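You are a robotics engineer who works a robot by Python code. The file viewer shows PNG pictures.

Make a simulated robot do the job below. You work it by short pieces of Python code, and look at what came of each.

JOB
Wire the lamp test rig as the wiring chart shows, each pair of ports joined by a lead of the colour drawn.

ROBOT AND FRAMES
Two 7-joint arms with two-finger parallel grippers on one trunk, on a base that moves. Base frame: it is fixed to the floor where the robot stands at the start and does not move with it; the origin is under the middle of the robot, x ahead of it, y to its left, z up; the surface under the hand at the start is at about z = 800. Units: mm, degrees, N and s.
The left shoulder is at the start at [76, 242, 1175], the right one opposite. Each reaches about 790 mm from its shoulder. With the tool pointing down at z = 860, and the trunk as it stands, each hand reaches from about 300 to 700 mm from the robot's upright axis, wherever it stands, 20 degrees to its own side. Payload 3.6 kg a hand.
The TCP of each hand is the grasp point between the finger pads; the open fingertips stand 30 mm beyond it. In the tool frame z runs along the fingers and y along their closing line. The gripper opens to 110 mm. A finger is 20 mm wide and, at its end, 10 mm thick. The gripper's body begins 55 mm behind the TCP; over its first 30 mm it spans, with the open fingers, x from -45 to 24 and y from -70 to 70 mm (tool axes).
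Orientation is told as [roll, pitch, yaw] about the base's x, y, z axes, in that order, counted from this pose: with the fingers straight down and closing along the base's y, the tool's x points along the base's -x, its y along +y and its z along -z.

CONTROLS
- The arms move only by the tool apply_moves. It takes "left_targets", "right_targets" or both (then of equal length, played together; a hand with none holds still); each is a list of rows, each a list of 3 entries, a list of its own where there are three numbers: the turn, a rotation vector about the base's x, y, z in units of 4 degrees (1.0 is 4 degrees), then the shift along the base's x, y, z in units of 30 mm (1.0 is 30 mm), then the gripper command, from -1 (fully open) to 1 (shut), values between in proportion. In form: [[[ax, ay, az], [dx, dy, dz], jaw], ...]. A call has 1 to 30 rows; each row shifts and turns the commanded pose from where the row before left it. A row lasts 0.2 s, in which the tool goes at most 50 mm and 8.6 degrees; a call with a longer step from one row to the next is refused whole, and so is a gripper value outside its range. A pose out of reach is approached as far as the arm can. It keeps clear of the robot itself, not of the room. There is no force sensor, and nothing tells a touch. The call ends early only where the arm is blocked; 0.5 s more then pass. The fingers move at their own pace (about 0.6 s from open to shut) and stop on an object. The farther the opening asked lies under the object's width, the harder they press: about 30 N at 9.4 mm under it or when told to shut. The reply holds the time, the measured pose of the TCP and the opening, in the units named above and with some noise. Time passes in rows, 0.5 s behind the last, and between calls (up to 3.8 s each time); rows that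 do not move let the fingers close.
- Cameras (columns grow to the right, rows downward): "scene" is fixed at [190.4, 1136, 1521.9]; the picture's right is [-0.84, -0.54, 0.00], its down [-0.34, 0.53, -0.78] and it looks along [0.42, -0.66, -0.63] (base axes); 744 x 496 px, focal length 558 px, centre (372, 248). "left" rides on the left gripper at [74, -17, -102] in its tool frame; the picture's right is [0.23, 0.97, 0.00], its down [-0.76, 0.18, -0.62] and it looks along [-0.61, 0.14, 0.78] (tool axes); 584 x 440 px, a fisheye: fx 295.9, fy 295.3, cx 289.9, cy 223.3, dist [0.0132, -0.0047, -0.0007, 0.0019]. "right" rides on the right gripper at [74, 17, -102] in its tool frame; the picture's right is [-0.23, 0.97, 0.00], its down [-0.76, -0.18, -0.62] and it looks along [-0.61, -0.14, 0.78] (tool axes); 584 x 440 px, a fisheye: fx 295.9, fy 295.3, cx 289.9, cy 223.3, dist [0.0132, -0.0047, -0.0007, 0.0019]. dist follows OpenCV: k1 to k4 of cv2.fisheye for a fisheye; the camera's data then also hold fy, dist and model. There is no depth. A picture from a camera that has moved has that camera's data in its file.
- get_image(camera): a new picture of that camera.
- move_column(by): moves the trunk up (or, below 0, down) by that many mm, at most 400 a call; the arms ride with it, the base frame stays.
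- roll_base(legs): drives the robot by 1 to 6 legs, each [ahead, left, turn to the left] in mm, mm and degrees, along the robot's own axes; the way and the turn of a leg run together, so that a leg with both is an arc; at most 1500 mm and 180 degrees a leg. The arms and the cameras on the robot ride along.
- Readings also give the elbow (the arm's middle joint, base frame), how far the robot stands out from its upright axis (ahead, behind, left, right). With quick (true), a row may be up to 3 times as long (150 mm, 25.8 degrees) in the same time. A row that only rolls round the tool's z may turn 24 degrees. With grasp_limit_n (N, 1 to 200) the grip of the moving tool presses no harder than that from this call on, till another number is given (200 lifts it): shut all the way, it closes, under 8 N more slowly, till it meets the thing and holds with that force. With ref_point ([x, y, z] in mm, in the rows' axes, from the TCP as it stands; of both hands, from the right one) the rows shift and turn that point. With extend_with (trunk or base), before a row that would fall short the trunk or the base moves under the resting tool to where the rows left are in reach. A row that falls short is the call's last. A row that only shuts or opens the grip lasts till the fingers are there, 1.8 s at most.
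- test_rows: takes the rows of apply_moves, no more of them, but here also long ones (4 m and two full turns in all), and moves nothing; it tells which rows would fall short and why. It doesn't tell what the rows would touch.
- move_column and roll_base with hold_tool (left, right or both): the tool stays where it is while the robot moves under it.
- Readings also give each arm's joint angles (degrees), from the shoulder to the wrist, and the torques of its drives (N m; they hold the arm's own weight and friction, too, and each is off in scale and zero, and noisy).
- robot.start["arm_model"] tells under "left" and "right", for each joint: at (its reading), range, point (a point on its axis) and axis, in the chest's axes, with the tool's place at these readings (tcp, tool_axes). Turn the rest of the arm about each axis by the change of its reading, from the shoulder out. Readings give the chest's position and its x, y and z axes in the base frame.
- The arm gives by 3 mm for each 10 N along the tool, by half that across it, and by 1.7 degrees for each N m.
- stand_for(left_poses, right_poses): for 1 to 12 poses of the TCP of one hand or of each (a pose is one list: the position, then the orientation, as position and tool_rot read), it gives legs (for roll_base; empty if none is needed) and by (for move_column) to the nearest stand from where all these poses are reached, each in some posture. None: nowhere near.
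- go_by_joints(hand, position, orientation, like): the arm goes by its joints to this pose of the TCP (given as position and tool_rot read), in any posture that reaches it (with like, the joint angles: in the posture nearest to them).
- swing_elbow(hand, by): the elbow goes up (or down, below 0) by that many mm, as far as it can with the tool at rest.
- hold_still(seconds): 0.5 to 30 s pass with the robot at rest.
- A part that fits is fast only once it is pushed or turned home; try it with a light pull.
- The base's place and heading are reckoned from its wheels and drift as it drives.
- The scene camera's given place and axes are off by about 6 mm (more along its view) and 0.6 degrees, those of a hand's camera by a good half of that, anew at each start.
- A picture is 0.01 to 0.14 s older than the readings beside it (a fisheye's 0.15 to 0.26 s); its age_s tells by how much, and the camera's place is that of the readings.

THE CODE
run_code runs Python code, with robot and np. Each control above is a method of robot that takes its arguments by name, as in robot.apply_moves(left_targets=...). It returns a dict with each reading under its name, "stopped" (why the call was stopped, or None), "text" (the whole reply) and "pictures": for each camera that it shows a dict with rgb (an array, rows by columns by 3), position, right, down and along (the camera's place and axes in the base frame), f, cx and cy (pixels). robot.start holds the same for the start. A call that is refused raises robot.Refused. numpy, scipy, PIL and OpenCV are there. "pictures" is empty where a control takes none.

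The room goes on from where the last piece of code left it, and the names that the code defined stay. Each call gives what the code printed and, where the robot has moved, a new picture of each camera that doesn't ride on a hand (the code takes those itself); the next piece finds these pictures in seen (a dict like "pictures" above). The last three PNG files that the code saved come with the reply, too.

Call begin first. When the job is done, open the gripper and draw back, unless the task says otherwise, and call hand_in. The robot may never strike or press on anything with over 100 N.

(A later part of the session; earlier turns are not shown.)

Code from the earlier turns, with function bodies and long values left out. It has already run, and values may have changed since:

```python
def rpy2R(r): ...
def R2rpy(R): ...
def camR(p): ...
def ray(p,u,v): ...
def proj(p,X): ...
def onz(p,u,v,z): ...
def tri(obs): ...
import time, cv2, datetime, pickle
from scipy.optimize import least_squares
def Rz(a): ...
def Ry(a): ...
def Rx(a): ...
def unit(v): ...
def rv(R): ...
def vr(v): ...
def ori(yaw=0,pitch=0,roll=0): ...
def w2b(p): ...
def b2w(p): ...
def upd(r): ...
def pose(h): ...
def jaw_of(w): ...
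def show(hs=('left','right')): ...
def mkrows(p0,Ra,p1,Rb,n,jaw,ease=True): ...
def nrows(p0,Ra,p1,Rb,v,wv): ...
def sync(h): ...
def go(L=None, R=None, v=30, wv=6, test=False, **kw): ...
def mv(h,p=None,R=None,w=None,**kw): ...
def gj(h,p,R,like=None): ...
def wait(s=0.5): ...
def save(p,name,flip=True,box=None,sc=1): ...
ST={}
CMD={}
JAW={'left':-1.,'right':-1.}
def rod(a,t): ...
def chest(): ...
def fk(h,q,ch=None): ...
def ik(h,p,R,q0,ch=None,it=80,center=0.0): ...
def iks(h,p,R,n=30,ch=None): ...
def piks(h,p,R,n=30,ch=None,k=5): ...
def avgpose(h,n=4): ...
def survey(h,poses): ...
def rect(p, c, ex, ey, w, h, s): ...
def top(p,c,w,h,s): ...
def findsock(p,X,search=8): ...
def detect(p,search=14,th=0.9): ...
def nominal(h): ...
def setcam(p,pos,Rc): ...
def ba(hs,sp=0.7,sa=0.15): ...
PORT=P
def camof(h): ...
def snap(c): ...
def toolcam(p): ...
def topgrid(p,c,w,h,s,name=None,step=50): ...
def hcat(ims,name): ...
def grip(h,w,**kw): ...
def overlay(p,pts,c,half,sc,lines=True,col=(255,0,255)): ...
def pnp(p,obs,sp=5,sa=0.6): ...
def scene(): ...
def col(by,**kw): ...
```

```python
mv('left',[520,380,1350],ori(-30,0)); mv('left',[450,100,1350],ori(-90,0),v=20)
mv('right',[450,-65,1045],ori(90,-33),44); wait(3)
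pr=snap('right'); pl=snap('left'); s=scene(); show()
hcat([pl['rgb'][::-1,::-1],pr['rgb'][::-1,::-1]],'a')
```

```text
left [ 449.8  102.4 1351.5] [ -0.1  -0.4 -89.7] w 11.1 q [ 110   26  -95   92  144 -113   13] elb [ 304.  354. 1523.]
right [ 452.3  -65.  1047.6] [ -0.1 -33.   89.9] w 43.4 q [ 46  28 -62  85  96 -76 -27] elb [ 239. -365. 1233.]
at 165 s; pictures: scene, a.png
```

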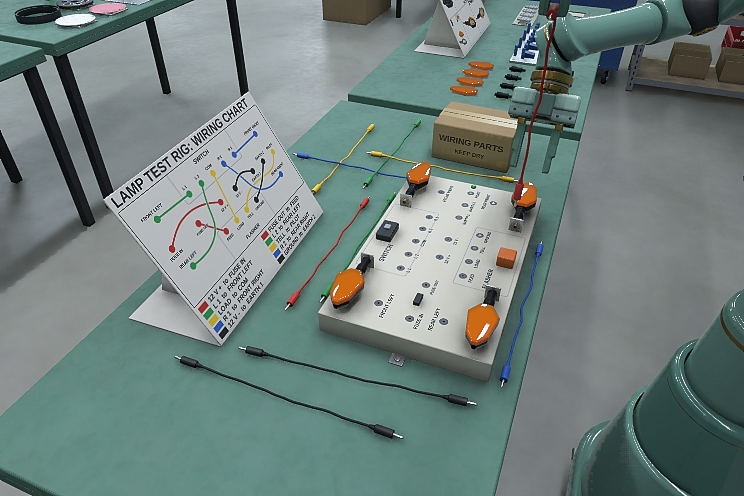

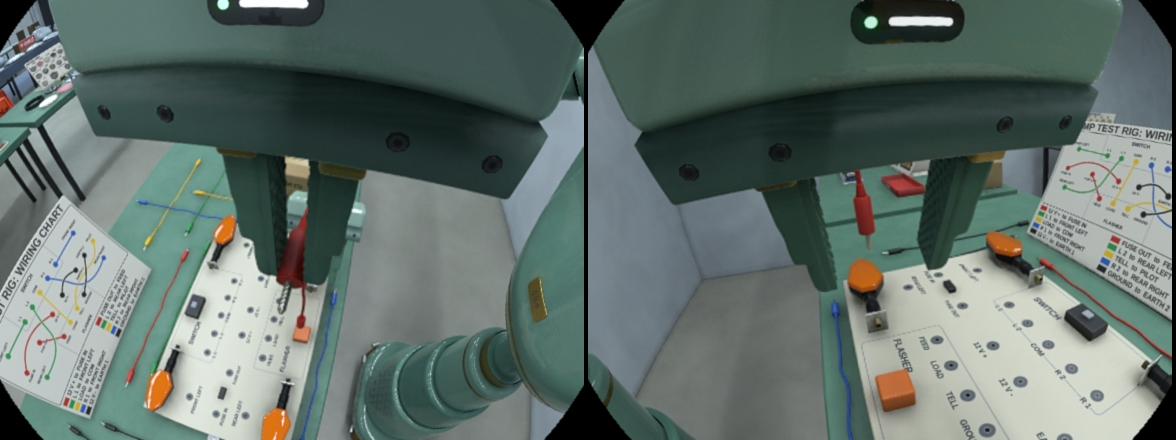

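```python
lib=r'''
from scipy.ndimage import map_coordinates, gaussian_filter
PR=6.2; PF=16.0; PB=44.0   # body radius, front and back of the body from the pin's tip
def sig(x): return 1/(1+np.exp(-np.clip(x,-30,30)))
def cprob(rgb,colr):
    a=gaussian_filter(rgb.astype(np.float32),(0.5,0.5,0)); R,G,B=a[...,0]+3,a[...,1]+3,a[...,2]+3
    if colr=='red': return sig((np.log(R/G)-0.45)/0.12)*sig((0.55-np.log(G/B))/0.1)
    if colr=='blue': return sig((np.log(B/G)-0.33)/0.08)*sig((np.log(B/R)-0.5)/0.12)
    if colr=='yellow': return sig((np.log(G/B)-0.55)/0.12)*sig((0.45-np.log(R/G))/0.07)*sig((np.log(R/G)+0.12)/0.07)
    if colr=='green': return sig((np.log(G/B)-0.42)/0.07)*sig((np.log(G/R)-0.55)/0.12)
    if colr=='black': return sig((78-G)/8)*sig((0.2-np.abs(np.log(G/R)))/0.05)
def samp(im,uv):
    if im.ndim==3: return np.stack([samp(im[...,i],uv) for i in range(3)],-1)
    return map_coordinates(im,[uv[...,1],uv[...,0]],order=1,mode='constant',cval=0)
def hands(): return [(pose(h)[0],pose(h)[1],ST[h+'_width']) for h in ('left','right')]
def hidden(p,X,H):
    X=np.asarray(X,float); out=np.zeros(X.shape[:-1],bool)
    for tp,tR,w in H:
        o=(p['position']-tp)@tR; x=(X-tp)@tR; d=x-o; d=np.where(np.abs(d)<1e-9,1e-9,d); hw=max(w/2,6.6) if w<14 else w/2-.5
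        for lo,hi in [((-11,hw,-60),(11,hw+11,30.5)),((-11,-hw-11,-60),(11,-hw,30.5)),((-13,hw,-60),(13,hw+17,5)),((-13,-hw-17,-60),(13,-hw,5)),((-45,-70,-110),(22,70,-57))]:
            a=(np.array(lo)-o)/d; b=(np.array(hi)-o)/d; t0=np.minimum(a,b).max(-1); t1=np.maximum(a,b).min(-1)
            out|=(t0<t1)&(t1>0)&(t0<0.995)
    return out
def contour(p,tip,d):
    c=tip-d*30; v=unit(c-p['position']); e1=unit(np.cross(d,v)); e2=np.cross(e1,d); sg=-np.sign(d@v) if abs(d@v)>1e-6 else 1
    if (e2@v)<0: e2=-e2
    P=[];N=[]
    for s in np.linspace(PF+2,PB-2,8):
        for k in (1,-1): P.append(tip-d*s+k*PR*e1); N.append(k*e1)
    for ph in (25,45,62,118,135,155):
        n=np.cos(np.radians(ph))*e1+np.sin(np.radians(ph))*sg*e2; P.append(tip-d*PF+PR*n); t=np.cross(d,n); m=unit(np.cross(t,v)); N.append(m*np.sign(m@(d+n*.1)))
    for ph in (25,42,138,155):
        n=np.cos(np.radians(ph))*e1-np.sin(np.radians(ph))*sg*e2; P.append(tip-d*PB+PR*n); t=np.cross(d,n); m=unit(np.cross(t,v)); N.append(m*np.sign(m@(-d+n*.1)))
    return np.array(P),np.array(N),e1
def coarse(views,colr,tip,d,rng,step=2.0,H=()):
    g=[np.arange(-r,r+.1,step) if r>0 else np.array([0.]) for r in rng]; T=np.stack(np.meshgrid(*g,indexing='ij'),-1).reshape(-1,3); sc=np.zeros(len(T))
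    for p in views:
        pb=cprob(p['rgb'],colr); _,_,e1=contour(p,tip,d); v=unit(tip-p['position']); ex=abs(d@v)*PR/max(np.sqrt(1-(d@v)**2),.2)
        I=np.array([tip-d*s+k*e1 for s in np.linspace(PF+2,PB-2,5) for k in (-3.8,0,3.8)])
        O=np.array([tip-d*s+k*e1 for s in np.linspace(PF+2,PB-2,4) for k in (-9.5,9.5)]+[tip-d*(PF-3-ex)+k*e1 for k in (-4,0,4)]+[tip-d*(PB+5+ex)+k*e1 for k in (-6,6)])
        for Q,wt in ((I,1),(O,-.8)):
            X=Q[None]+T[:,None]; sc+=wt*samp(pb,proj(p,X)).mean(1)
    i=sc.argmax(); return tip+T[i],sc[i]/len(views)
def refine(views,colr,tip,d,H=(),prior=None,its=(3,2,1.5,1.5),dsig=8,psig=8):
    tip0,d0=tip.copy(),d.copy(); PBs=[cprob(p['rgb'],colr) for p in views]; IM=[p['rgb'].astype(np.float32) for p in views]
    for rad in its:
        M=[]
        for p,pb,im in zip(views,PBs,IM):
            P,N,_=contour(p,tip,d); uv=proj(p,P); n=proj(p,P+N*.3)-uv; ppm=np.linalg.norm(n,axis=1)/.3; n/=np.linalg.norm(n,axis=1)[:,None]
            rp=max(1.5,rad*ppm.mean()); t=np.arange(-rp,rp+.01,.2); S=uv[:,None]+t[None,:,None]*n[:,None]; dn=n[:,None]
            g=np.linalg.norm(samp(im,S+.6*dn)-samp(im,S-.6*dn),axis=-1); cp=samp(pb,S-1.5*dn)-samp(pb,S+1.5*dn)
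            s=g*np.clip(cp,0,.5); j=s.argmax(1); a=np.arange(len(P)); ok=(cp[a,j]>.3)&(j>0)&(j<len(t)-1)&~hidden(p,P+N*1.2,H)&~hidden(p,P-N*1.2,H)
            wg=np.clip(s-.6*s.max(1)[:,None],0,None); tt=(wg*t).sum(1)/np.maximum(wg.sum(1),1e-9)
            M.append((p,ok,uv+tt[:,None]*n,n))
        a1=unit(np.cross(d,[.3,.5,.1])); a2=np.cross(d,a1); cen=tip-30*d
        def un(x): dd=unit(d+a1*x[3]/57.3+a2*x[4]/57.3); return cen+x[:3]+30*dd,dd
        def f(x,pr=True):
            tp,dd=un(x); r=[]
            for i,(p,ok,uv,n) in enumerate(M):
                P,N,_=contour(p,tp,dd); r.append((((proj(p,P)-uv)*n).sum(1)+x[5+i])[ok]/0.3)
            if pr:
                r+=[x[5:]/BSIG,(tp-30*dd-(tip0-30*d0))/psig,(dd-d0)*57.3/dsig]
                if prior: r.append(np.atleast_1d(prior(tp,dd)))
            return np.concatenate(r)
        s=least_squares(f,np.zeros(5+len(M)),loss='soft_l1'); e=f(s.x,False); tip,d=un(s.x)
    return tip,d,dict(n=[int(m[1].sum()) for m in M],rms=round(float(np.sqrt((e**2).mean())*.3),2) if len(e) else None,b=np.round(s.x[5:],2).tolist())
BSIG=0.3
def drawplug(p,tip,d,half=42,size=300,extra=()):
    P,N,e1=contour(p,tip,d); c=proj(p,tip-25*d); ppm=np.linalg.norm(proj(p,tip-25*d+e1)-c); hf=int(max(12,half*ppm)); sc=max(1,int(round(size/2/hf)))
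    im=overlay(p,[[x] for x in P]+[[tip]]+[[x] for x in extra],c,hf,sc,lines=False,col=(0,255,255)).resize((size,size))
    return im.rotate(180) if p['name']=='scene' else im
def ang(d): return np.round(np.degrees(np.arcsin(np.clip(d[:2],-1,1))),1).tolist()
'''
open('lib5.py','w').write(lib); exec(lib)
DOWN=np.array([0,0,-1.]); H=hands()
t0=time.time(); tip,sc=coarse([pr,pl,s],'red',np.array([450,13,993.]),DOWN,(30,30,24)); print(tip,sc)
tip,d,info=refine([pr,pl,s],'red',tip,DOWN,H); print(tip,ang(d),info,time.time()-t0)
hcat([drawplug(p,tip,d) for p in (pr,pl,s)],'a')
print(refine([pr,pl],'red',tip,DOWN,H),refine([pr,s],'red',tip,DOWN,H))
```

```text
[456.  29. 993.] 0.8928221494037037
[456.3  29.5 993.3] [1.3, 2.6] {'n': [26, 26, 23], 'rms': 0.39, 'b': [-0.09, -0.14, 0.03]} 2.4472596645355225
(array([456.2,  29.3, 993.3]), array([ 0.,  0., -1.]), {'n': [26, 26], 'rms': 0.29, 'b': [-0.1, -0.12]}) (array([456.8,  33.5, 993.4]), array([ 0. ,  0.2, -1. ]), {'n': [26, 24], 'rms': 0.37, 'b': [0.0, 0.09]})
at 165 s; pictures: a.png
```

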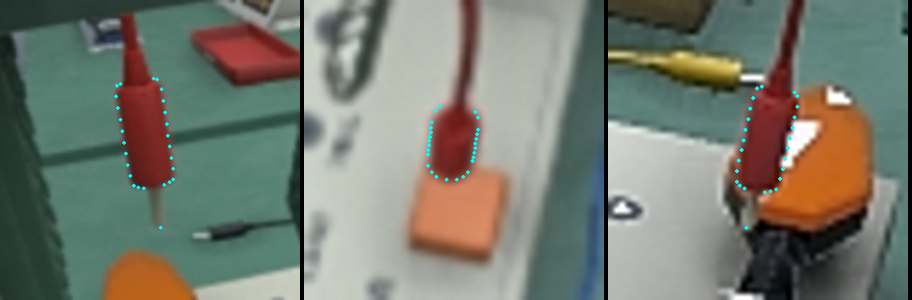

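```python
lib=r'''
GA=32.0; GZ=22.0; GS=34.0
def graspR(d,Rnear,ga=None):
    ga=np.radians(GA if ga is None else ga); y=unit(Rnear[:,1]-d*(d@Rnear[:,1])); n=np.cross(y,d)
    z=np.cos(ga)*d-np.sin(ga)*n; return np.array([np.cross(y,z),y,z]).T
def fine(h,p,R=None,w=None,tol=0.7,n=2,v=12,**kw):
    R=CMD[h][1].copy() if R is None else R
    for i in range(n):
        sync(h); ok=mv(h,p,R,w,v=v,**kw)
        if not ok or np.linalg.norm(pose(h)[0]-p)<tol: break
    return ok
def other(h): return 'left' if h=='right' else 'right'
def intool(p,tip,d): return p['tR'].T@(tip-p['tp']),p['tR'].T@d
def desc(t,d): return 'tip %s ang %.1f side %.1f'%(np.round(t,1),np.degrees(np.arctan2(d[0],d[2])),np.degrees(np.arcsin(d[1])))
'''
open('lib6.py','w').write(lib); exec(lib)
pr=snap('right'); pl=snap('left'); tip,d,info=refine([pr,pl],'red',tip,d,hands()); print(tip,ang(d),info)
Rg=graspR(d,ori(90,-33)); tp=tip-GS*d-GZ*Rg[:,2]; print(tp,R2rpy(Rg))
fine('right',tp+[0,-25,0],Rg,36,n=1); wait(1)
pr=snap('right'); pl=snap('left'); tip,d,info=refine([pr,pl],'red',tip,d,hands()); print(tip,ang(d),info)
Rg=graspR(d,ori(90,-33)); tp=tip-GS*d-GZ*Rg[:,2]
fine('right',tp,Rg,36); wait(1)
pr=snap('right'); pl=snap('left'); tip,d,info=refine([pr,pl],'red',tip,d,hands()); print(tip,ang(d),info,desc(*intool(pr,tip,d)))
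hcat([drawplug(p,tip,d,half=60,size=400) for p in (pr,pl,scene())],'a')
```

```text
[456.2  29.4 993.2] [1.0, 2.4] {'n': [26, 26], 'rms': 0.29, 'b': [-0.1, -0.12]}
[ 455.2   15.6 1045.4] [ -1.3 -34.4  90.7]
[456.   30.5 993.8] [1.3, 3.7] {'n': [26, 26], 'rms': 0.23, 'b': [-0.04, -0.15]}
[455.8  31.2 993.5] [1.3, 4.5] {'n': [26, 26], 'rms': 0.23, 'b': [0.03, -0.18]} tip [17.2  0.3 51.2] ang 31.3 side -0.0
at 170 s; pictures: scene, a.png
```

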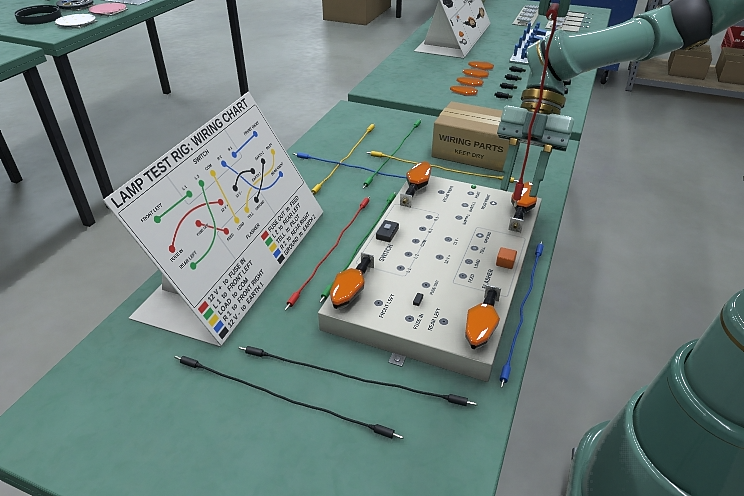

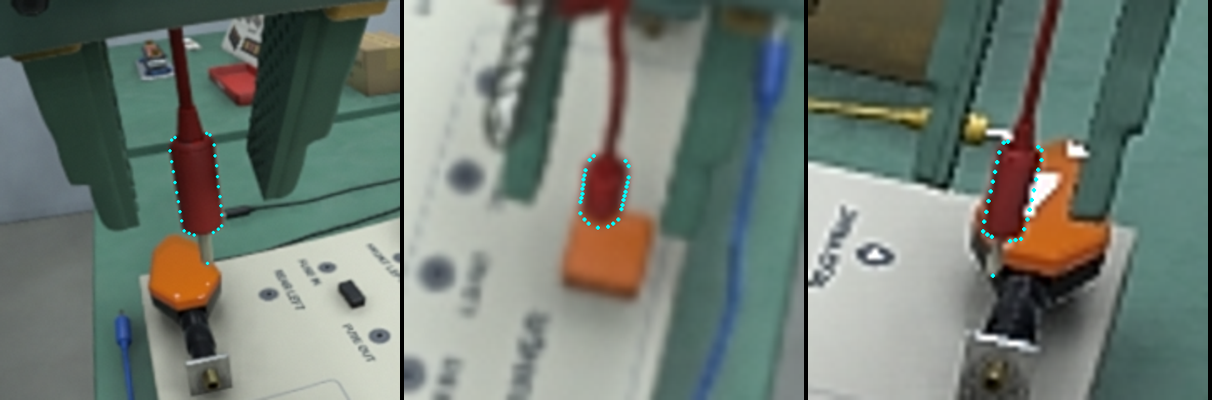

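```python
grip('right',0); wait(); print(ST['right_width'])
pr=snap('right'); pl=snap('left'); tip,d,info=refine([pr,pl],'red',tip,d,hands()); print(tip,ang(d),info,desc(*intool(pr,tip,d)))
INH={'right':intool(pr,tip,d)}
im1=drawplug(pr,tip,d,size=400)
go(L=([450,140,1280],ori(-90,-20)),R=([450,-50,1090],ori(90,-28)),v=20)
go(L=([450,150,1180],ori(-90,-45)),R=([450,-90,1200],ori(90,-15)),v=20)
print(go(L=([450,20,1090],ori(-90,-70)),R=([450,-110,1320],ori(90,0)),test=True))
show(); pr=snap('right'); hcat([im1,drawplug(toolcam(pr),*INH['right'],size=400)],'a')
```

```text
11.2
[455.9  30.2 993.8] [1.8, 2.2] {'n': [8, 7], 'rms': 0.1, 'b': [-0.22, -0.51]} tip [17.5  0.2 50.6] ang 33.6 side -0.6
every row is in reach
left [ 448.5  149.2 1180.2] [  0.  -45.1 -89.8] w 11.1 q [ 64  51 -73  98 127 -68 -37] elb [ 226.  468. 1337.]
right [ 448.8  -91.  1199.7] [ -0.1 -15.   89.9] w 11.2 q [  71   32  -72   99  114 -104    6] elb [ 292. -382. 1342.]
at 174 s; pictures: scene, a.png
```

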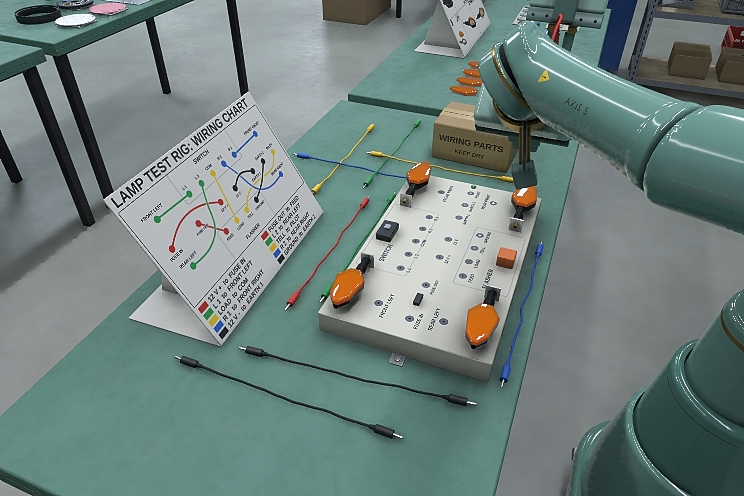

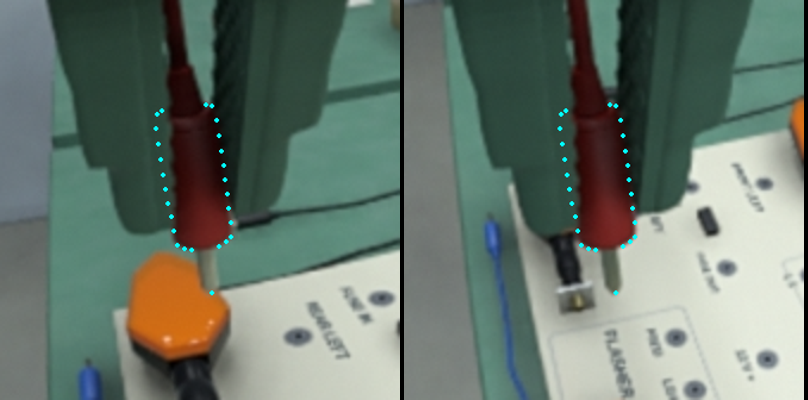

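```python
go(L=([450,25,1080],ori(-90,-70)),R=([450,-110,1320],ori(90,0)),v=20)
s1=scene()
grip('left',44); wait(1)
mv('left',[450,75,1080],ori(-90,-40),v=20); wait(3)
pr=snap('right'); pl=snap('left'); s=scene(); show()
hcat([pl['rgb'][::-1,::-1],pr['rgb'][::-1,::-1]],'a')
```

```text
left [ 447.6   73.2 1080.2] [ -0.4 -40.  -89.5] w 44.0 q [ 60  36 -83  89 111 -57 -35] elb [ 261.  406. 1296.]
right [ 447.7 -108.6 1320.2] [-0.1 -0.3 89.9] w 11.2 q [  96   28  -82   96  138 -123   21] elb [ 316. -362. 1459.]
at 183 s; pictures: scene, a.png
```

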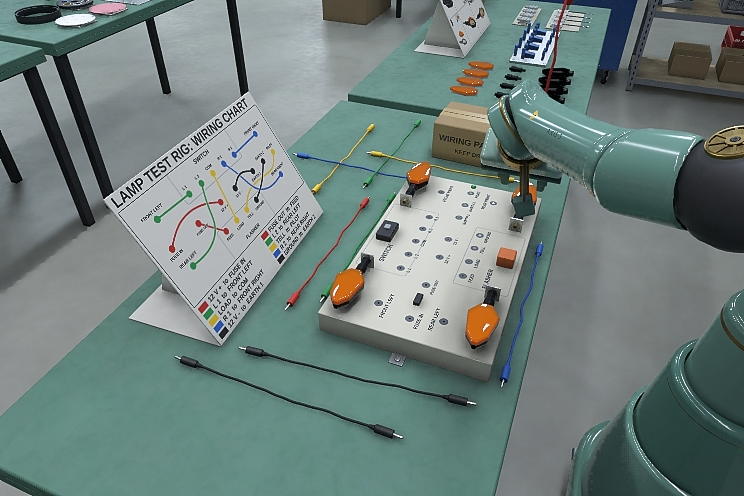

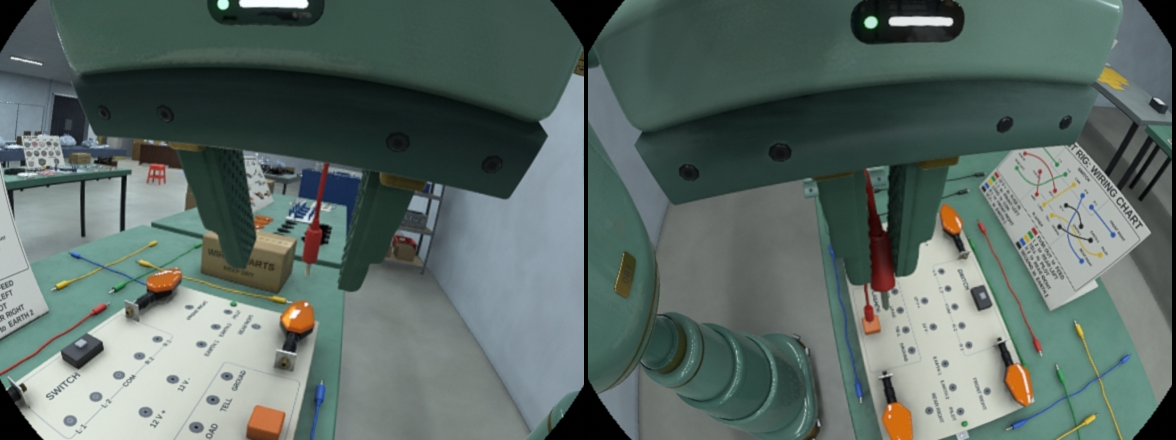

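```python
lib=r'''
def look2(h,colr,tip,d,rng=None):
    V=[snap(h),snap(other(h))]; H=hands()
    if rng is not None:
        W=[V[0]]+([V[1]] if not hidden(V[1],(tip-30*d)[None],H)[0] or True else [])
        tip,sc=coarse(W,colr,tip,d,rng)
    else: sc=1
    tip,d,info=refine(V,colr,tip,d,H); info['sc']=round(float(sc),2); print(' plug',tip,ang(d),info)
    return tip,d,info,V
def around(h,colr,tip,d,yaw):
    Rn=ori(yaw,-33); back=-Rz(yaw)@[1,0,0]
    for off in (25,0):
        Rg=graspR(d,Rn); tp=tip-GS*d-GZ*Rg[:,2]
        fine(h,tp+back*off,Rg,36,n=1 if off else 2); wait(1)
        tip,d,info,V=look2(h,colr,tip,d,(6,6,6))
    t,dd=intool(V[0],tip,d); print(' in tool',desc(t,dd),'G',t-GS*dd)
    return tip,d,V
'''
open('lib7.py','w').write(lib); exec(lib)
tip,d,info,V=look2('left','red',np.array([450,-20,1020.]),DOWN,(30,36,30))
ims=[drawplug(p,tip,d) for p in V]
if info['sc']>0.7:
    tip,d,V=around('left','red',tip,d,-90); ims+=[drawplug(p,tip,d) for p in V]
hcat(ims,'a')
```

```text
plug [ 450.8  -43.9 1009.6] [2.0, -5.2] {'n': [22, 26], 'rms': 0.45, 'b': [0.03, -0.1], 'sc': 0.89}
 plug [ 449.2  -44.7 1009. ] [0.1, -6.4] {'n': [26, 26], 'rms': 0.41, 'b': [0.01, -0.1], 'sc': 0.9}
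 plug [ 448.8  -46.3 1009. ] [-0.1, -9.0] {'n': [26, 26], 'rms': 0.43, 'b': [0.01, -0.23], 'sc': 0.9}
 in tool tip [16.   1.  52.4] ang 29.3 side -0.2 G [-0.6  1.1 22.8]
at 188 s; pictures: scene, a.png
```

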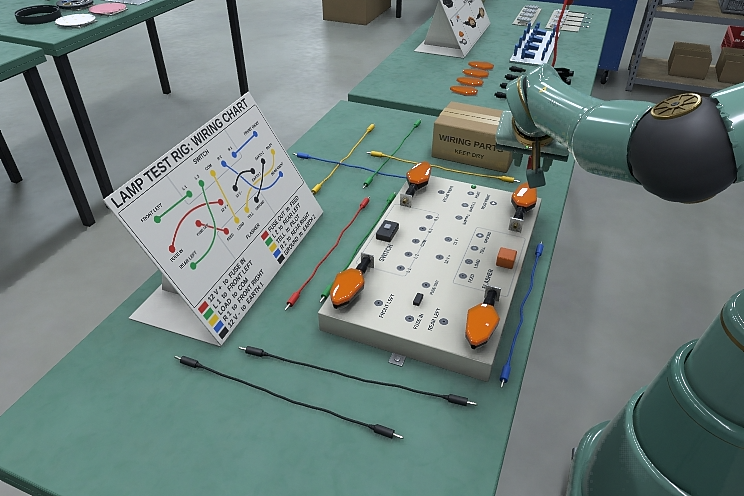

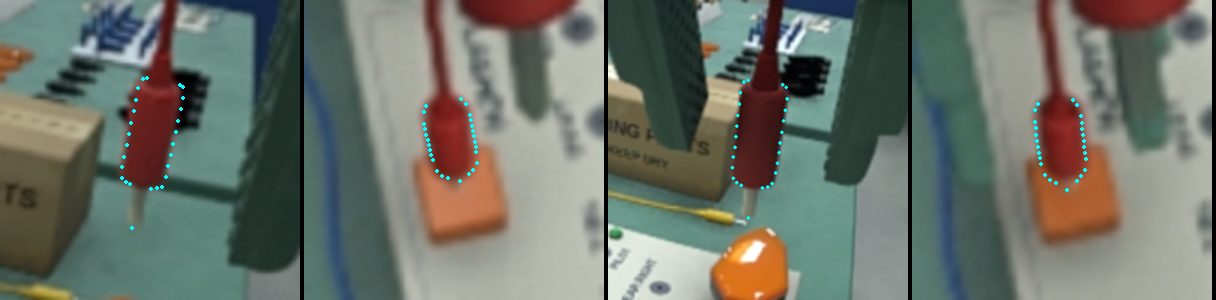

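```python
grip('left',0); wait(); print(ST['left_width'])
INH['left']=intool(V[0],tip,d)
go(L=([450,60,1090],ori(-90,-35)),R=([450,-110,1230],ori(90,-15)),v=20)
go(L=([470,75,1100],ori(-45,-32)),R=([470,-75,1100],ori(45,-32)),v=20); wait(1)
def held(h):
    p,R=pose(h); return p+R@INH[h][0],R@INH[h][1]
VV={h:snap(h) for h in ('left','right')}; H=hands(); ims=[]
for h in VV:
    tp,R=pose(h); t,d=held(h)
    t,d,info=refine([VV[h],VV[other(h)]],'red',t,d,H,prior=lambda a,b:[((a-30*b-tp)@R[:,1])/1.0,b@R[:,1]*57.3/0.5]); print(h,info,desc(*intool(VV[h],t,d)))
    ims+=[drawplug(p,t,d,half=32) for p in (VV[h],VV[other(h)])]
hcat(ims,'a'); hcat([VV['left']['rgb'][::-1,::-1],VV['right']['rgb'][::-1,::-1]],'b')
```

```text
10.8
left {'n': [7, 11], 'rms': 0.76, 'b': [-1.51, -0.12]} tip [16.9 -0.1 52.5] ang 30.6 side 0.0
right {'n': [16, 6], 'rms': 0.24, 'b': [-0.37, -0.15]} tip [17.7  0.2 50.7] ang 34.7 side -0.0
at 194 s; pictures: scene, a.png, b.png
```

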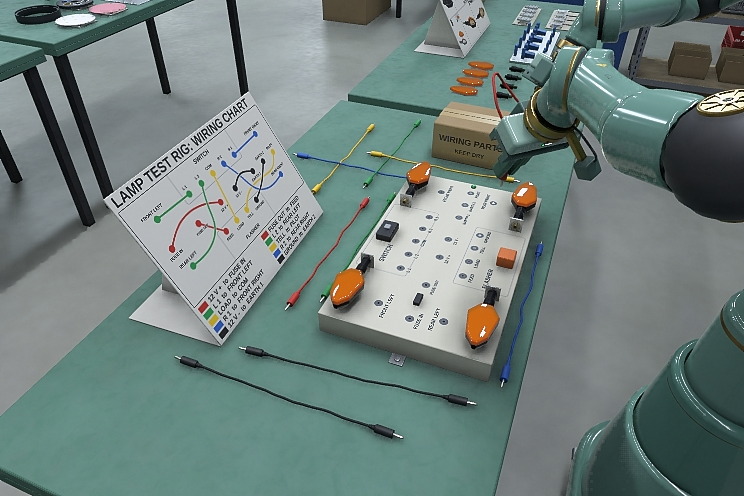

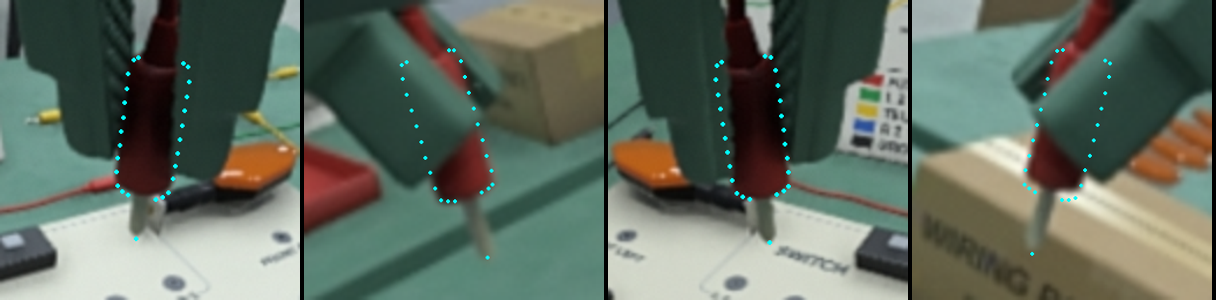

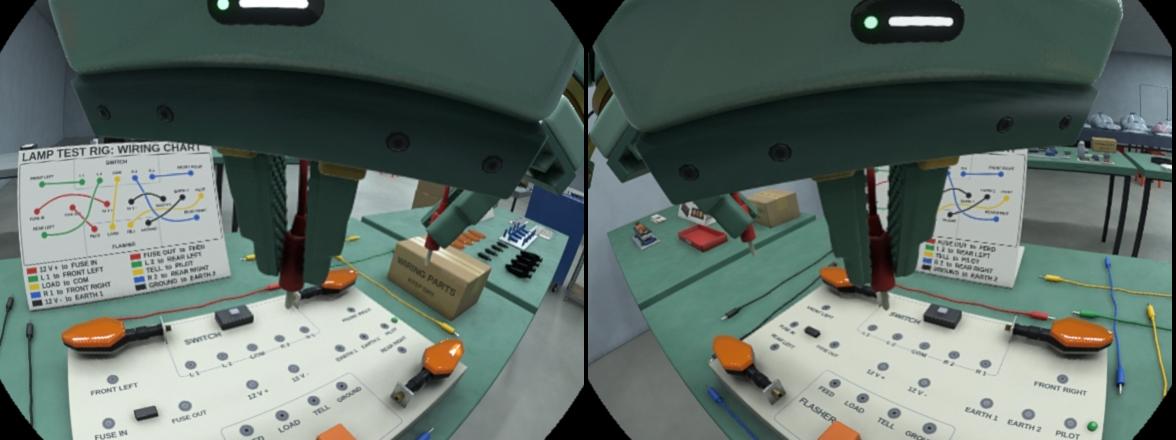

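```python
lib=r'''
def detect(p,search=6,th=0.88,skip=()):
    o={}
    for k,v in PORT.items():
        if k in skip or k in USED or (v-p['position'])@p['along']<20: continue
        uv=proj(p,v)
        if not(8<uv[0]<p['rgb'].shape[1]-8 and 8<uv[1]<p['rgb'].shape[0]-8): continue
        X,sc=findsock(p,v,search)
        if sc>th: o[k]=proj(p,X)
    return o
def loc(p,search=7,sp=2,sa=0.25,pr=True,skip=()):
    o=detect(p,search,skip=skip)
    if len(o)<1:
        if pr: print(' loc',p['name'],'none')
        q=dict(p); q['nobs']=0; q['obs']={}; return q
    q,x,e=pnp(p,o,sp,sa); a,b=camof(p['name']); q['tR']=camR(q)@b.T; q['tp']=q['position']-q['tR']@a; q['nobs']=len(o); q['obs']=o
    if pr: print(' loc',p['name'],len(o),'rms %.2f'%e,'dtcp',q['tp']-p['tp'],np.round(x[3:],2).tolist())
    return q
def pinedges(p,tip,d,rad=1.2):
    im=p['rgb'].astype(np.float32); _,_,e1=contour(p,tip,d); out=[]
    for s in (3.5,6,8.5,11,13):
        c=proj(p,tip-s*d); n=proj(p,tip-s*d+e1)-c; ppm=np.linalg.norm(n); n/=ppm
        t=np.arange(-rad*ppm,rad*ppm+.01,.1); S=c+t[:,None]*n; w=1.95*ppm
        g=sum(np.linalg.norm(samp(im,S+(k*w+.7)*n)-samp(im,S+(k*w-.7)*n),axis=-1)**.7 for k in (1,-1)); j=g.argmax()
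        if 0<j<len(t)-1 and g[j]>14: out.append((s,S[j],n))
    return out
def fit_inhand(h,V,colr,H,t,d):
    tp,R=V[0]['tp'],V[0]['tR']; PE=[]
    def prior(a,b):
        r=[((a-30*b-tp)@R[:,1]-Y0[h])/0.7,b@R[:,1]*57.3/0.5]
        for p,es in PE: r+=[(proj(p,a-s*b)-uv)@n/0.35 for s,uv,n in es]
        return r
    t,d,info=refine(V,colr,t,d,H,prior=prior,its=(2,1.5),dsig=3,psig=3)
    for k in range(2):
        PE=[(p,pinedges(p,t,d)) for p in V]
        t,d,info=refine(V,colr,t,d,H,prior=prior,its=(1.2,),dsig=3,psig=3)
    info['pin']=[len(e) for _,e in PE]; return t,d,info
def mutual(colr,hs=('left','right'),VV=None):
    VV=VV or {h:snap(h) for h in ('left','right')}; VV={h:loc(p) for h,p in VV.items()}; H=[(VV[h]['tp'],VV[h]['tR'],ST[h+'_width']) for h in VV]; ims=[]
    for h in hs:
        p=VV[h]; t,d,info=fit_inhand(h,[p,VV[other(h)]],colr,H,p['tp']+p['tR']@INH[h][0],p['tR']@INH[h][1]); INH[h]=intool(p,t,d); print(h,info,desc(*INH[h]))
        ims+=[drawplug(q,t,d,half=32) for q in (p,VV[other(h)])]
    hcat(ims,'a'); return VV
'''
open('lib8.py','w').write(lib); exec(lib); USED=set(); Y0={'left':0.,'right':0.}
_=mutual('red',VV=VV)
```

```text
loc left 18 rms 0.06 dtcp [ 1.  -0.3 -0.8] [-0.15, 0.06, -0.06]
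 loc right 19 rms 0.07 dtcp [ 1.4 -0.8  0.9] [0.07, 0.11, 0.1]
left {'n': [7, 14], 'rms': 0.5, 'b': [-0.03, -0.22], 'pin': [4, 5]} tip [16.2 -0.1 51.5] ang 30.8 side -0.3
right {'n': [9, 13], 'rms': 0.26, 'b': [-0.24, -0.47], 'pin': [5, 5]} tip [17.6  0.4 50.7] ang 34.5 side 0.2
at 194 s; pictures: a.png
```

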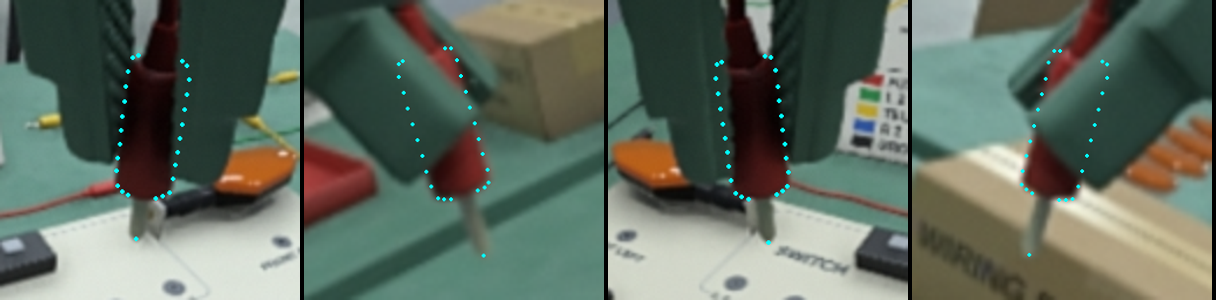

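```python
lib=r'''
def insR(h,yaw):
    d=INH[h][1]; R=ori(yaw,-np.degrees(np.arctan2(d[0],d[2]))); w=R@d; ax=np.cross(w,DOWN)
    return vr(np.degrees(ax))@R
def inspose(h,port,yaw,hgt,dxy=(0,0)):
    R=insR(h,yaw); X=PORT[port] if isinstance(port,str) else np.array([port[0],port[1],PORT['COM'][2]])
    return X+[dxy[0],dxy[1],hgt]-R@INH[h][0],R
def rel(h,dp,dR=None,v=8,**kw):
    R=CMD[h][1] if dR is None else dR@CMD[h][1]; p=CMD[h][0]+dp; n=nrows(*CMD[h],p,R,v,4)
    r=upd(robot.apply_moves(**{h+'_targets':mkrows(*CMD[h],p,R,n,JAW[h])},**kw))
    if r.get('stopped') or 'short' in r['text']: print(r['text'][:500]); sync(h); return False
    CMD[h]=[p,R]; return True
def where(h,port,pr=False):
    p=loc(snap(h),pr=pr); t=p['tp']+p['tR']@INH[h][0]; d=p['tR']@INH[h][1]
    print('  %s tip-port %s tilt %s n %d | meas-cmd %s'%(h,np.round(t-PORT[port],2).tolist(),ang(d),p['nobs'],pose(h)[0]-CMD[h][0])); return p,t,d
def servo(h,port,hgt,n=4,tol=0.35):
    for i in range(n+1):
        p,t,d=where(h,port); e=PORT[port]+[0,0,hgt]-t
        if (np.hypot(*e[:2])<tol and abs(e[2])<1.2) or i==n: break
        rel(h,e); wait(0.5)
    return p,t,d
def sockview(p,port,t,d,half=30,size=400):
    X=PORT[port]; ring=[X+[8*np.cos(a),8*np.sin(a),0] for a in np.arange(8)*np.pi/4]
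    return drawplug(p,t,d,half=half,size=size,extra=ring+[X])
'''
open('lib9.py','w').write(lib); exec(lib)
col(-250,hold_tool='both'); show()
L_=inspose('left','FUSE OUT',-90,60); R_=inspose('right',(520,-60),55,110)
print(go(L=L_,R=R_,test=True))
go(L=L_,R=R_,v=20); mv('left',*inspose('left','FUSE OUT',-90,14),v=12); wait(); show()
p,t,d=servo('left','FUSE OUT',4); q=loc(snap('right'))
hcat([sockview(p,'FUSE OUT',t,d),sockview(q,'FUSE OUT',t,d)],'a')
```

```text
chest [  58.4    2.8 1181.4] tilt 8.8 [-292.0, 471.0]
left [ 470.2   76.2 1102. ] [ -0.  -32.  -44.7] w 10.8 q [105  40 -80 121 108 -88  65] elb [ 334.  421. 1207.]
right [ 469.1  -75.6 1099.4] [ -0.3 -32.2  45. ] w 11.2 q [  88   36  -61  122  109 -107   69] elb [ 340. -404. 1143.]
every row is in reach
left [576.5 126.2 910. ] [  0.4 -30.7 -90.1] w 10.8 q [ 76  33 -71  77 119 -85 -29] elb [ 336.  392. 1082.]
right [ 511.7  -70.1 1006. ] [  0.  -34.   55.3] w 11.2 q [ 70  34 -56 113  95 -95  40] elb [ 321. -397. 1059.]
  left tip-port [0.42, -0.4, 12.25] tilt [-0.0, 0.2] n 8 | meas-cmd [ 0.9 -0.7 -1.9]
  left tip-port [-0.74, 0.41, 4.9] tilt [-0.0, 0.1] n 7 | meas-cmd [-0.   0.6  0.5]
  left tip-port [0.27, 0.59, 3.86] tilt [-0.1, 0.1] n 6 | meas-cmd [ 0.4  0.5 -0.2]
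  left tip-port [-0.46, -0.13, 3.67] tilt [-0.0, 0.1] n 7 | meas-cmd [-0.1 -0.3 -0.3]
  left tip-port [-0.08, -0.2, 3.93] tilt [-0.0, 0.1] n 7 | meas-cmd [-0.2  0.8 -1.4]
 loc right 15 rms 0.05 dtcp [-0.4 -0.5  0.6] [-0.06, 0.05, 0.07]
at 207 s; pictures: scene, a.png
```

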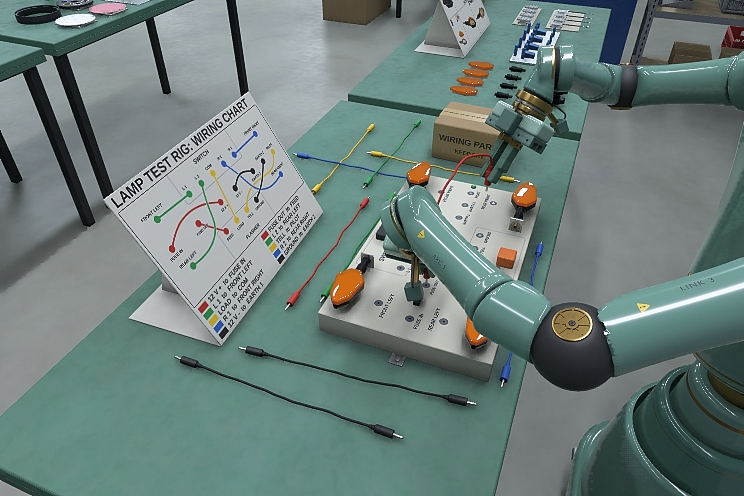

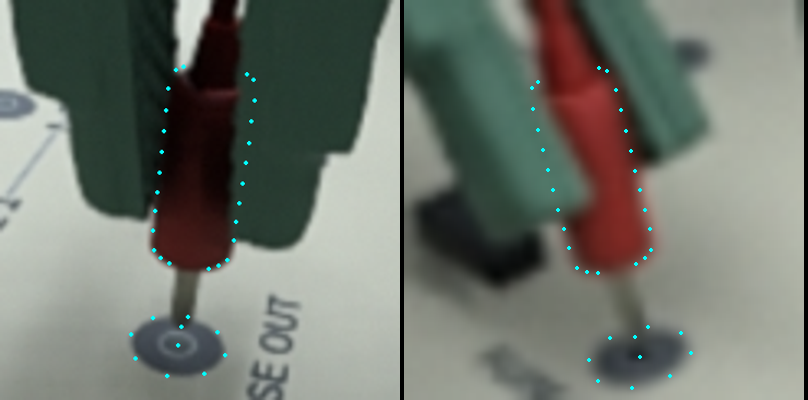

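```python
ims=[]
z0=t[2]-PORT['FUSE OUT'][2]; tq0=np.array(ST['left_joint torques'])
for dz in (7,6,5):
    rel('left',np.array([0,0,-dz]),v=3); z0-=dz; wait(0.5); print('aim',round(z0,1),np.array(ST['left_joint torques'])-tq0); p,t,d=where('left','FUSE OUT'); ims.append(sockview(p,'FUSE OUT',t,d))
    if t[2]-PORT['FUSE OUT'][2]-z0>3: break
hcat(ims,'a')
```

```text
aim -3.1 [ 0.1 -1.1 -0.6  0.3  0.   0.2  0. ]
  left tip-port [0.5, -0.18, -1.91] tilt [-0.0, 0.1] n 6 | meas-cmd [-0.3  0.5 -0.2]
aim -9.1 [-0.5 -1.2 -0.1  0.1 -0.1  0.5 -0.1]
  left tip-port [0.17, 0.27, -8.1] tilt [-0.2, 0.3] n 6 | meas-cmd [ 0.2  0.3 -0.2]
aim -14.1 [-2.5 -0.9 -1.8 -0.3 -0.5  0.2 -0. ]
  left tip-port [0.16, 0.29, -10.54] tilt [-0.2, 0.2] n 5 | meas-cmd [-0.8 -0.3  2.7]
at 210 s; pictures: scene, a.png
```

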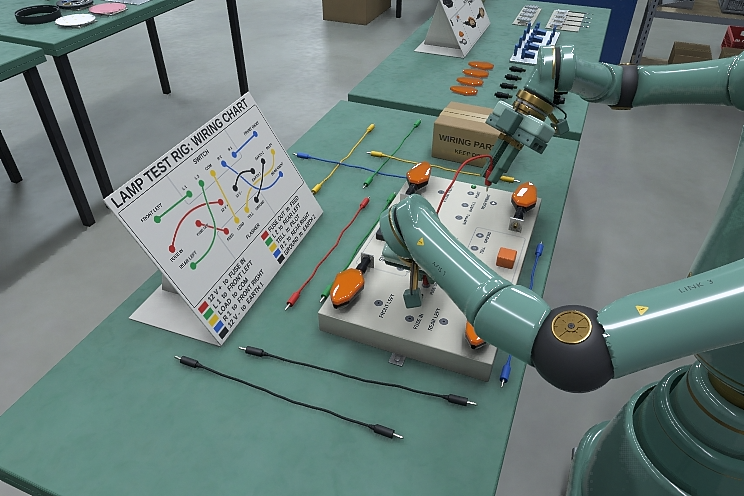

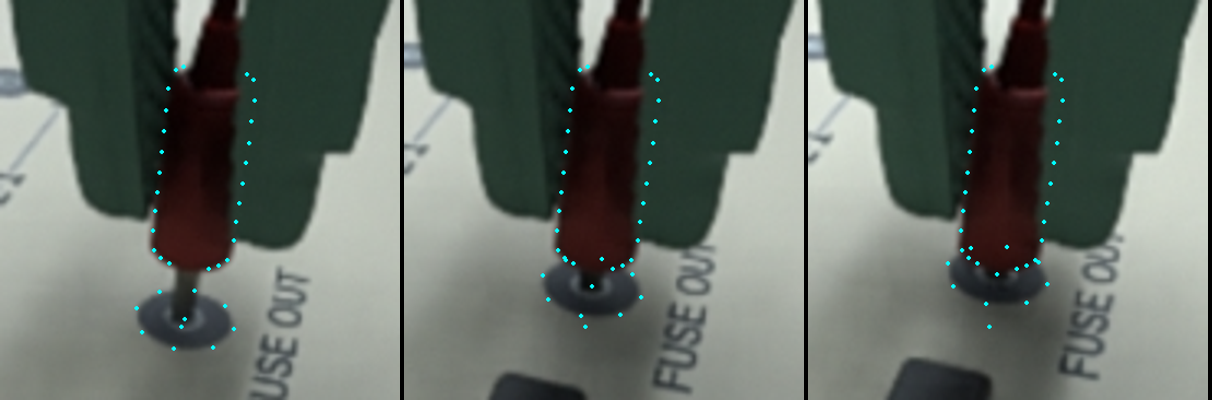

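```python
ims=[]
for dz in (3,3,3):
    rel('left',np.array([0,0,-dz]),v=3); z0-=dz; wait(0.5); print('aim',round(z0,1),np.array(ST['left_joint torques'])-tq0); p,t,d=where('left','FUSE OUT'); ims.append(sockview(p,'FUSE OUT',t,d))
    if t[2]-PORT['FUSE OUT'][2]-z0>7: break
q=loc(snap('right')); ims=ims[-2:]+[sockview(q,'FUSE OUT',t,d)]
hcat(ims,'a')
```

```text
aim -17.1 [-3.2 -2.3 -2.1  0.2 -0.1  0.3 -0. ]
  left tip-port [0.13, 0.26, -13.63] tilt [-0.1, 0.4] n 6 | meas-cmd [-0.5  0.   2.5]
aim -20.1 [-3.7 -1.1 -2.5 -0.7 -0.5  0.1 -0.1]
  left tip-port [0.15, 0.21, -15.68] tilt [-0.1, 0.1] n 5 | meas-cmd [0.1 0.5 4. ]
aim -23.1 [-7.3 -1.3 -4.8 -0.8 -0.7 -0.3 -0.1]
  left tip-port [0.19, 0.18, -15.72] tilt [0.1, 0.0] n 5 | meas-cmd [-0.1  0.5  6.9]
 loc right 14 rms 0.06 dtcp [0.3 0.3 1.3] [-0.02, 0.02, 0.02]
at 213 s; pictures: scene, a.png
```

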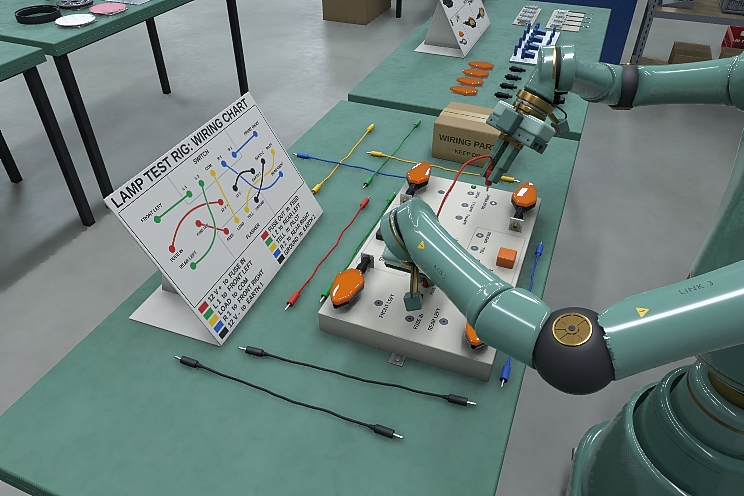

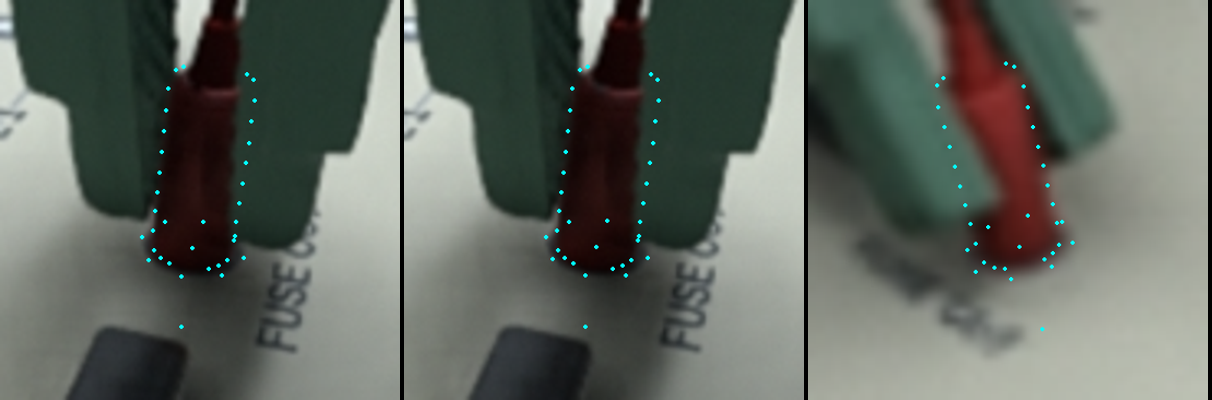

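```python
rel('left',np.array([0,0,8.8]),v=3); wait(); p,t,d=where('left','FUSE OUT')
rel('left',np.array([0,0,-6]),v=3); rel('left',np.array([0,0,4]),v=3); p,t,d=where('left','FUSE OUT')
USED.add('FUSE OUT')
grip('left',28); wait(0.5)
rel('left',-CMD['left'][1][:,2]*50,v=10); 
rel('left',np.array([0,60,60]),v=20); sync('left')
mv('left',[560,260,1020],ori(-100,-25),v=20); wait()
p=loc(snap('left')); save(p,'left',sc=1.5)
```

```text
left tip-port [0.1, 0.27, -15.67] tilt [-0.1, 0.5] n 5 | meas-cmd [-0.1  0.1 -1.8]
  left tip-port [0.13, 0.2, -15.69] tilt [0.0, 0.1] n 5 | meas-cmd [-0.2  0.3  0.2]
 loc left 6 rms 0.04 dtcp [-1.1  0.6  0.6] [-0.05, 0.06, 0.02]
at 222 s; pictures: scene, left.png
```

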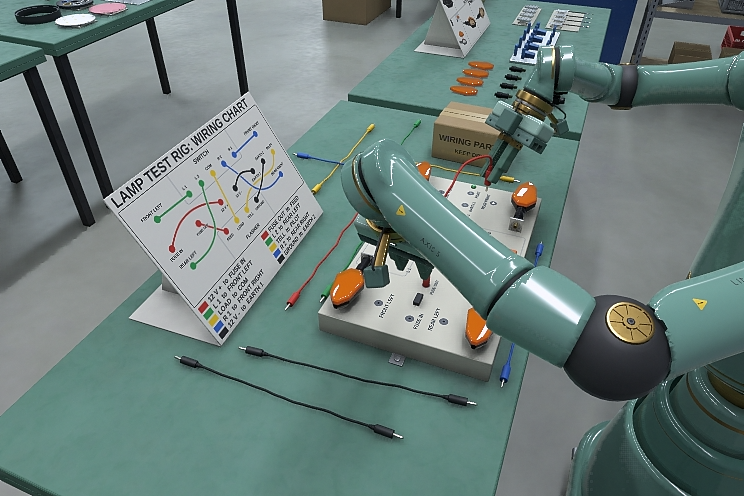

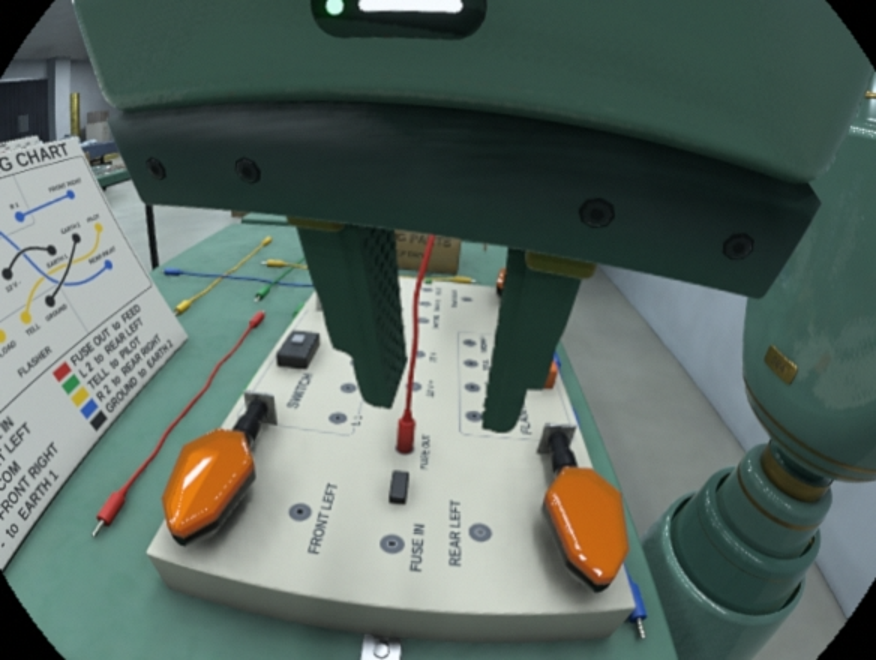

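```python
lib=r'''
def hover(h,port,yaw,via=50):
    if via: mv(h,*inspose(h,port,yaw,via),v=20)
    mv(h,*inspose(h,port,yaw,14),v=12); wait(); return servo(h,port,4)
def push(h,port,t):
    z0=t[2]-PORT[port][2]; ims=[]; last=None
    for aim in (-4.5,-11,-18,-21.5,-23.5):
        rel(h,np.array([0,0,aim-z0]),v=3); z0=aim; wait(0.5); print(' aim',aim,end=''); p,t,d=where(h,port); z=t[2]-PORT[port][2]
        if aim==-4.5: ims.append(sockview(p,port,t,d,size=300))
        if aim>-12 and z-aim>(3 if aim>-5 else 4.5):
            print(' NOT ENTERED'); ims.append(sockview(p,port,t,d,size=300)); rel(h,np.array([0,0,5-aim]),v=3); return False,ims
        if aim<-20 and z-aim>5.5 and z<-14.5: break
    ims.append(sockview(p,port,t,d,size=300)); seat=z
    if z>-14.5: print(' NOT SEATED'); rel(h,np.array([0,0,z-z0]),v=3); return False,ims
    rel(h,np.array([0,0,z-z0+1.3]),v=3); wait(); print(' pull',end=''); p,t,d=where(h,port)
    rel(h,np.array([0,0,-6.3]),v=3); rel(h,np.array([0,0,4.5]),v=3); print(' rest',end=''); p,t,d=where(h,port)
    return True,ims
def release(h,port,w=26,back=50):
    USED.add(port); grip(h,w); wait(0.5); rel(h,-CMD[h][1][:,2]*back,v=10)
PARK={'left':(np.array([350,450,1050.]),ori(-40,0)),'right':(np.array([380,-420,1080.]),ori(40,0))}
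'''
open('lib10.py','w').write(lib); exec(lib)
print(mv('left',*PARK['left'],test=True)); mv('left',*PARK['left'])
print(mv('right',*inspose('right','FEED',30,50),test=True))
p,t,d=hover('right','FEED',30); show()
hcat([sockview(p,'FEED',t,d),p['rgb'][::-1,::-1]],'a')
```

```text
every row is in reach
every row is in reach
  right tip-port [-0.38, -0.44, 13.31] tilt [-0.1, -0.1] n 14 | meas-cmd [-0.1 -0.2 -0.4]
  right tip-port [0.18, 0.8, 3.62] tilt [-0.1, -0.0] n 13 | meas-cmd [ 0.5  1.  -0.8]
  right tip-port [0.19, -0.45, 3.19] tilt [-0.1, -0.1] n 13 | meas-cmd [ 0.3  0.8 -2.8]
  right tip-port [-0.08, -0.33, 4.87] tilt [-0.1, -0.0] n 13 | meas-cmd [ 0.1 -0.6 -0.9]
left [ 350.   451.1 1051.2] [ -0.3  -0.1 -40.1] w 27.9 q [  97   94  -75  121  141 -126   32] elb [  87.  557. 1182.]
right [508.9  57.5 902.2] [ -0.3 -34.4  30.2] w 11.2 q [ 64  11 -73 100  61 -97  78] elb [ 339. -269. 1009.]
at 231 s; pictures: scene, a.png
```

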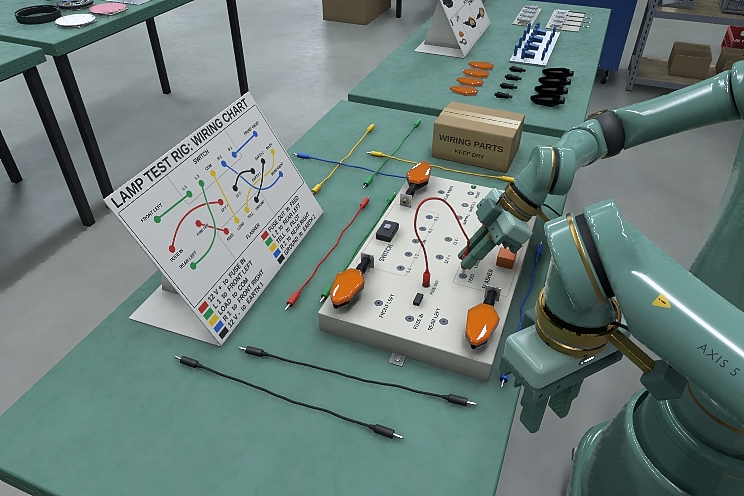

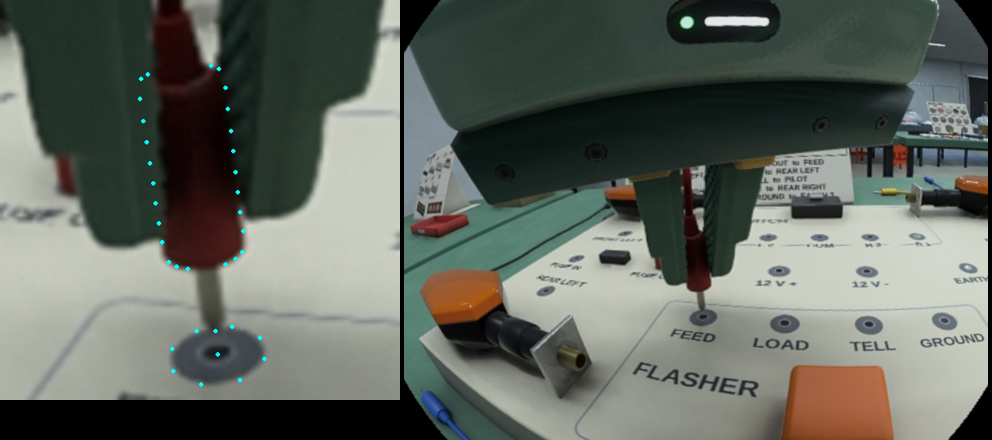

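```python
ok,ims=push('right','FEED',t)
if ok:
    release('right','FEED'); rel('right',np.array([-40,-40,80.]),v=15); sync('right'); mv('right',[450,-100,1050],ori(40,-25)); wait(1)
    p=snap('right'); ims.append(p['rgb'][::-1,::-1])
hcat(ims,'a')
```

```text
aim -4.5  right tip-port [-0.0, -0.07, -4.21] tilt [0.1, 0.0] n 13 | meas-cmd [-1.1 -0.9 -1.1]
 aim -11  right tip-port [0.05, -0.02, -9.51] tilt [0.2, 0.0] n 12 | meas-cmd [ 0.  -0.5 -0.2]
 aim -18  right tip-port [0.06, 0.02, -13.88] tilt [0.1, 0.1] n 12 | meas-cmd [ 0.8 -0.2  2.4]
 aim -21.5  right tip-port [0.15, 0.1, -16.09] tilt [0.3, 0.1] n 12 | meas-cmd [-0.9  0.2  4.2]
 aim -23.5  right tip-port [0.15, 0.11, -16.1] tilt [0.4, 0.2] n 12 | meas-cmd [-1.   0.2  6.2]
 pull  right tip-port [0.14, 0.04, -16.13] tilt [0.0, -0.1] n 12 | meas-cmd [-0.6  0.5 -2.4]
 rest  right tip-port [0.19, 0.08, -16.13] tilt [0.3, -0.1] n 12 | meas-cmd [-0.7  0.4 -0.6]
at 247 s; pictures: scene, a.png
```

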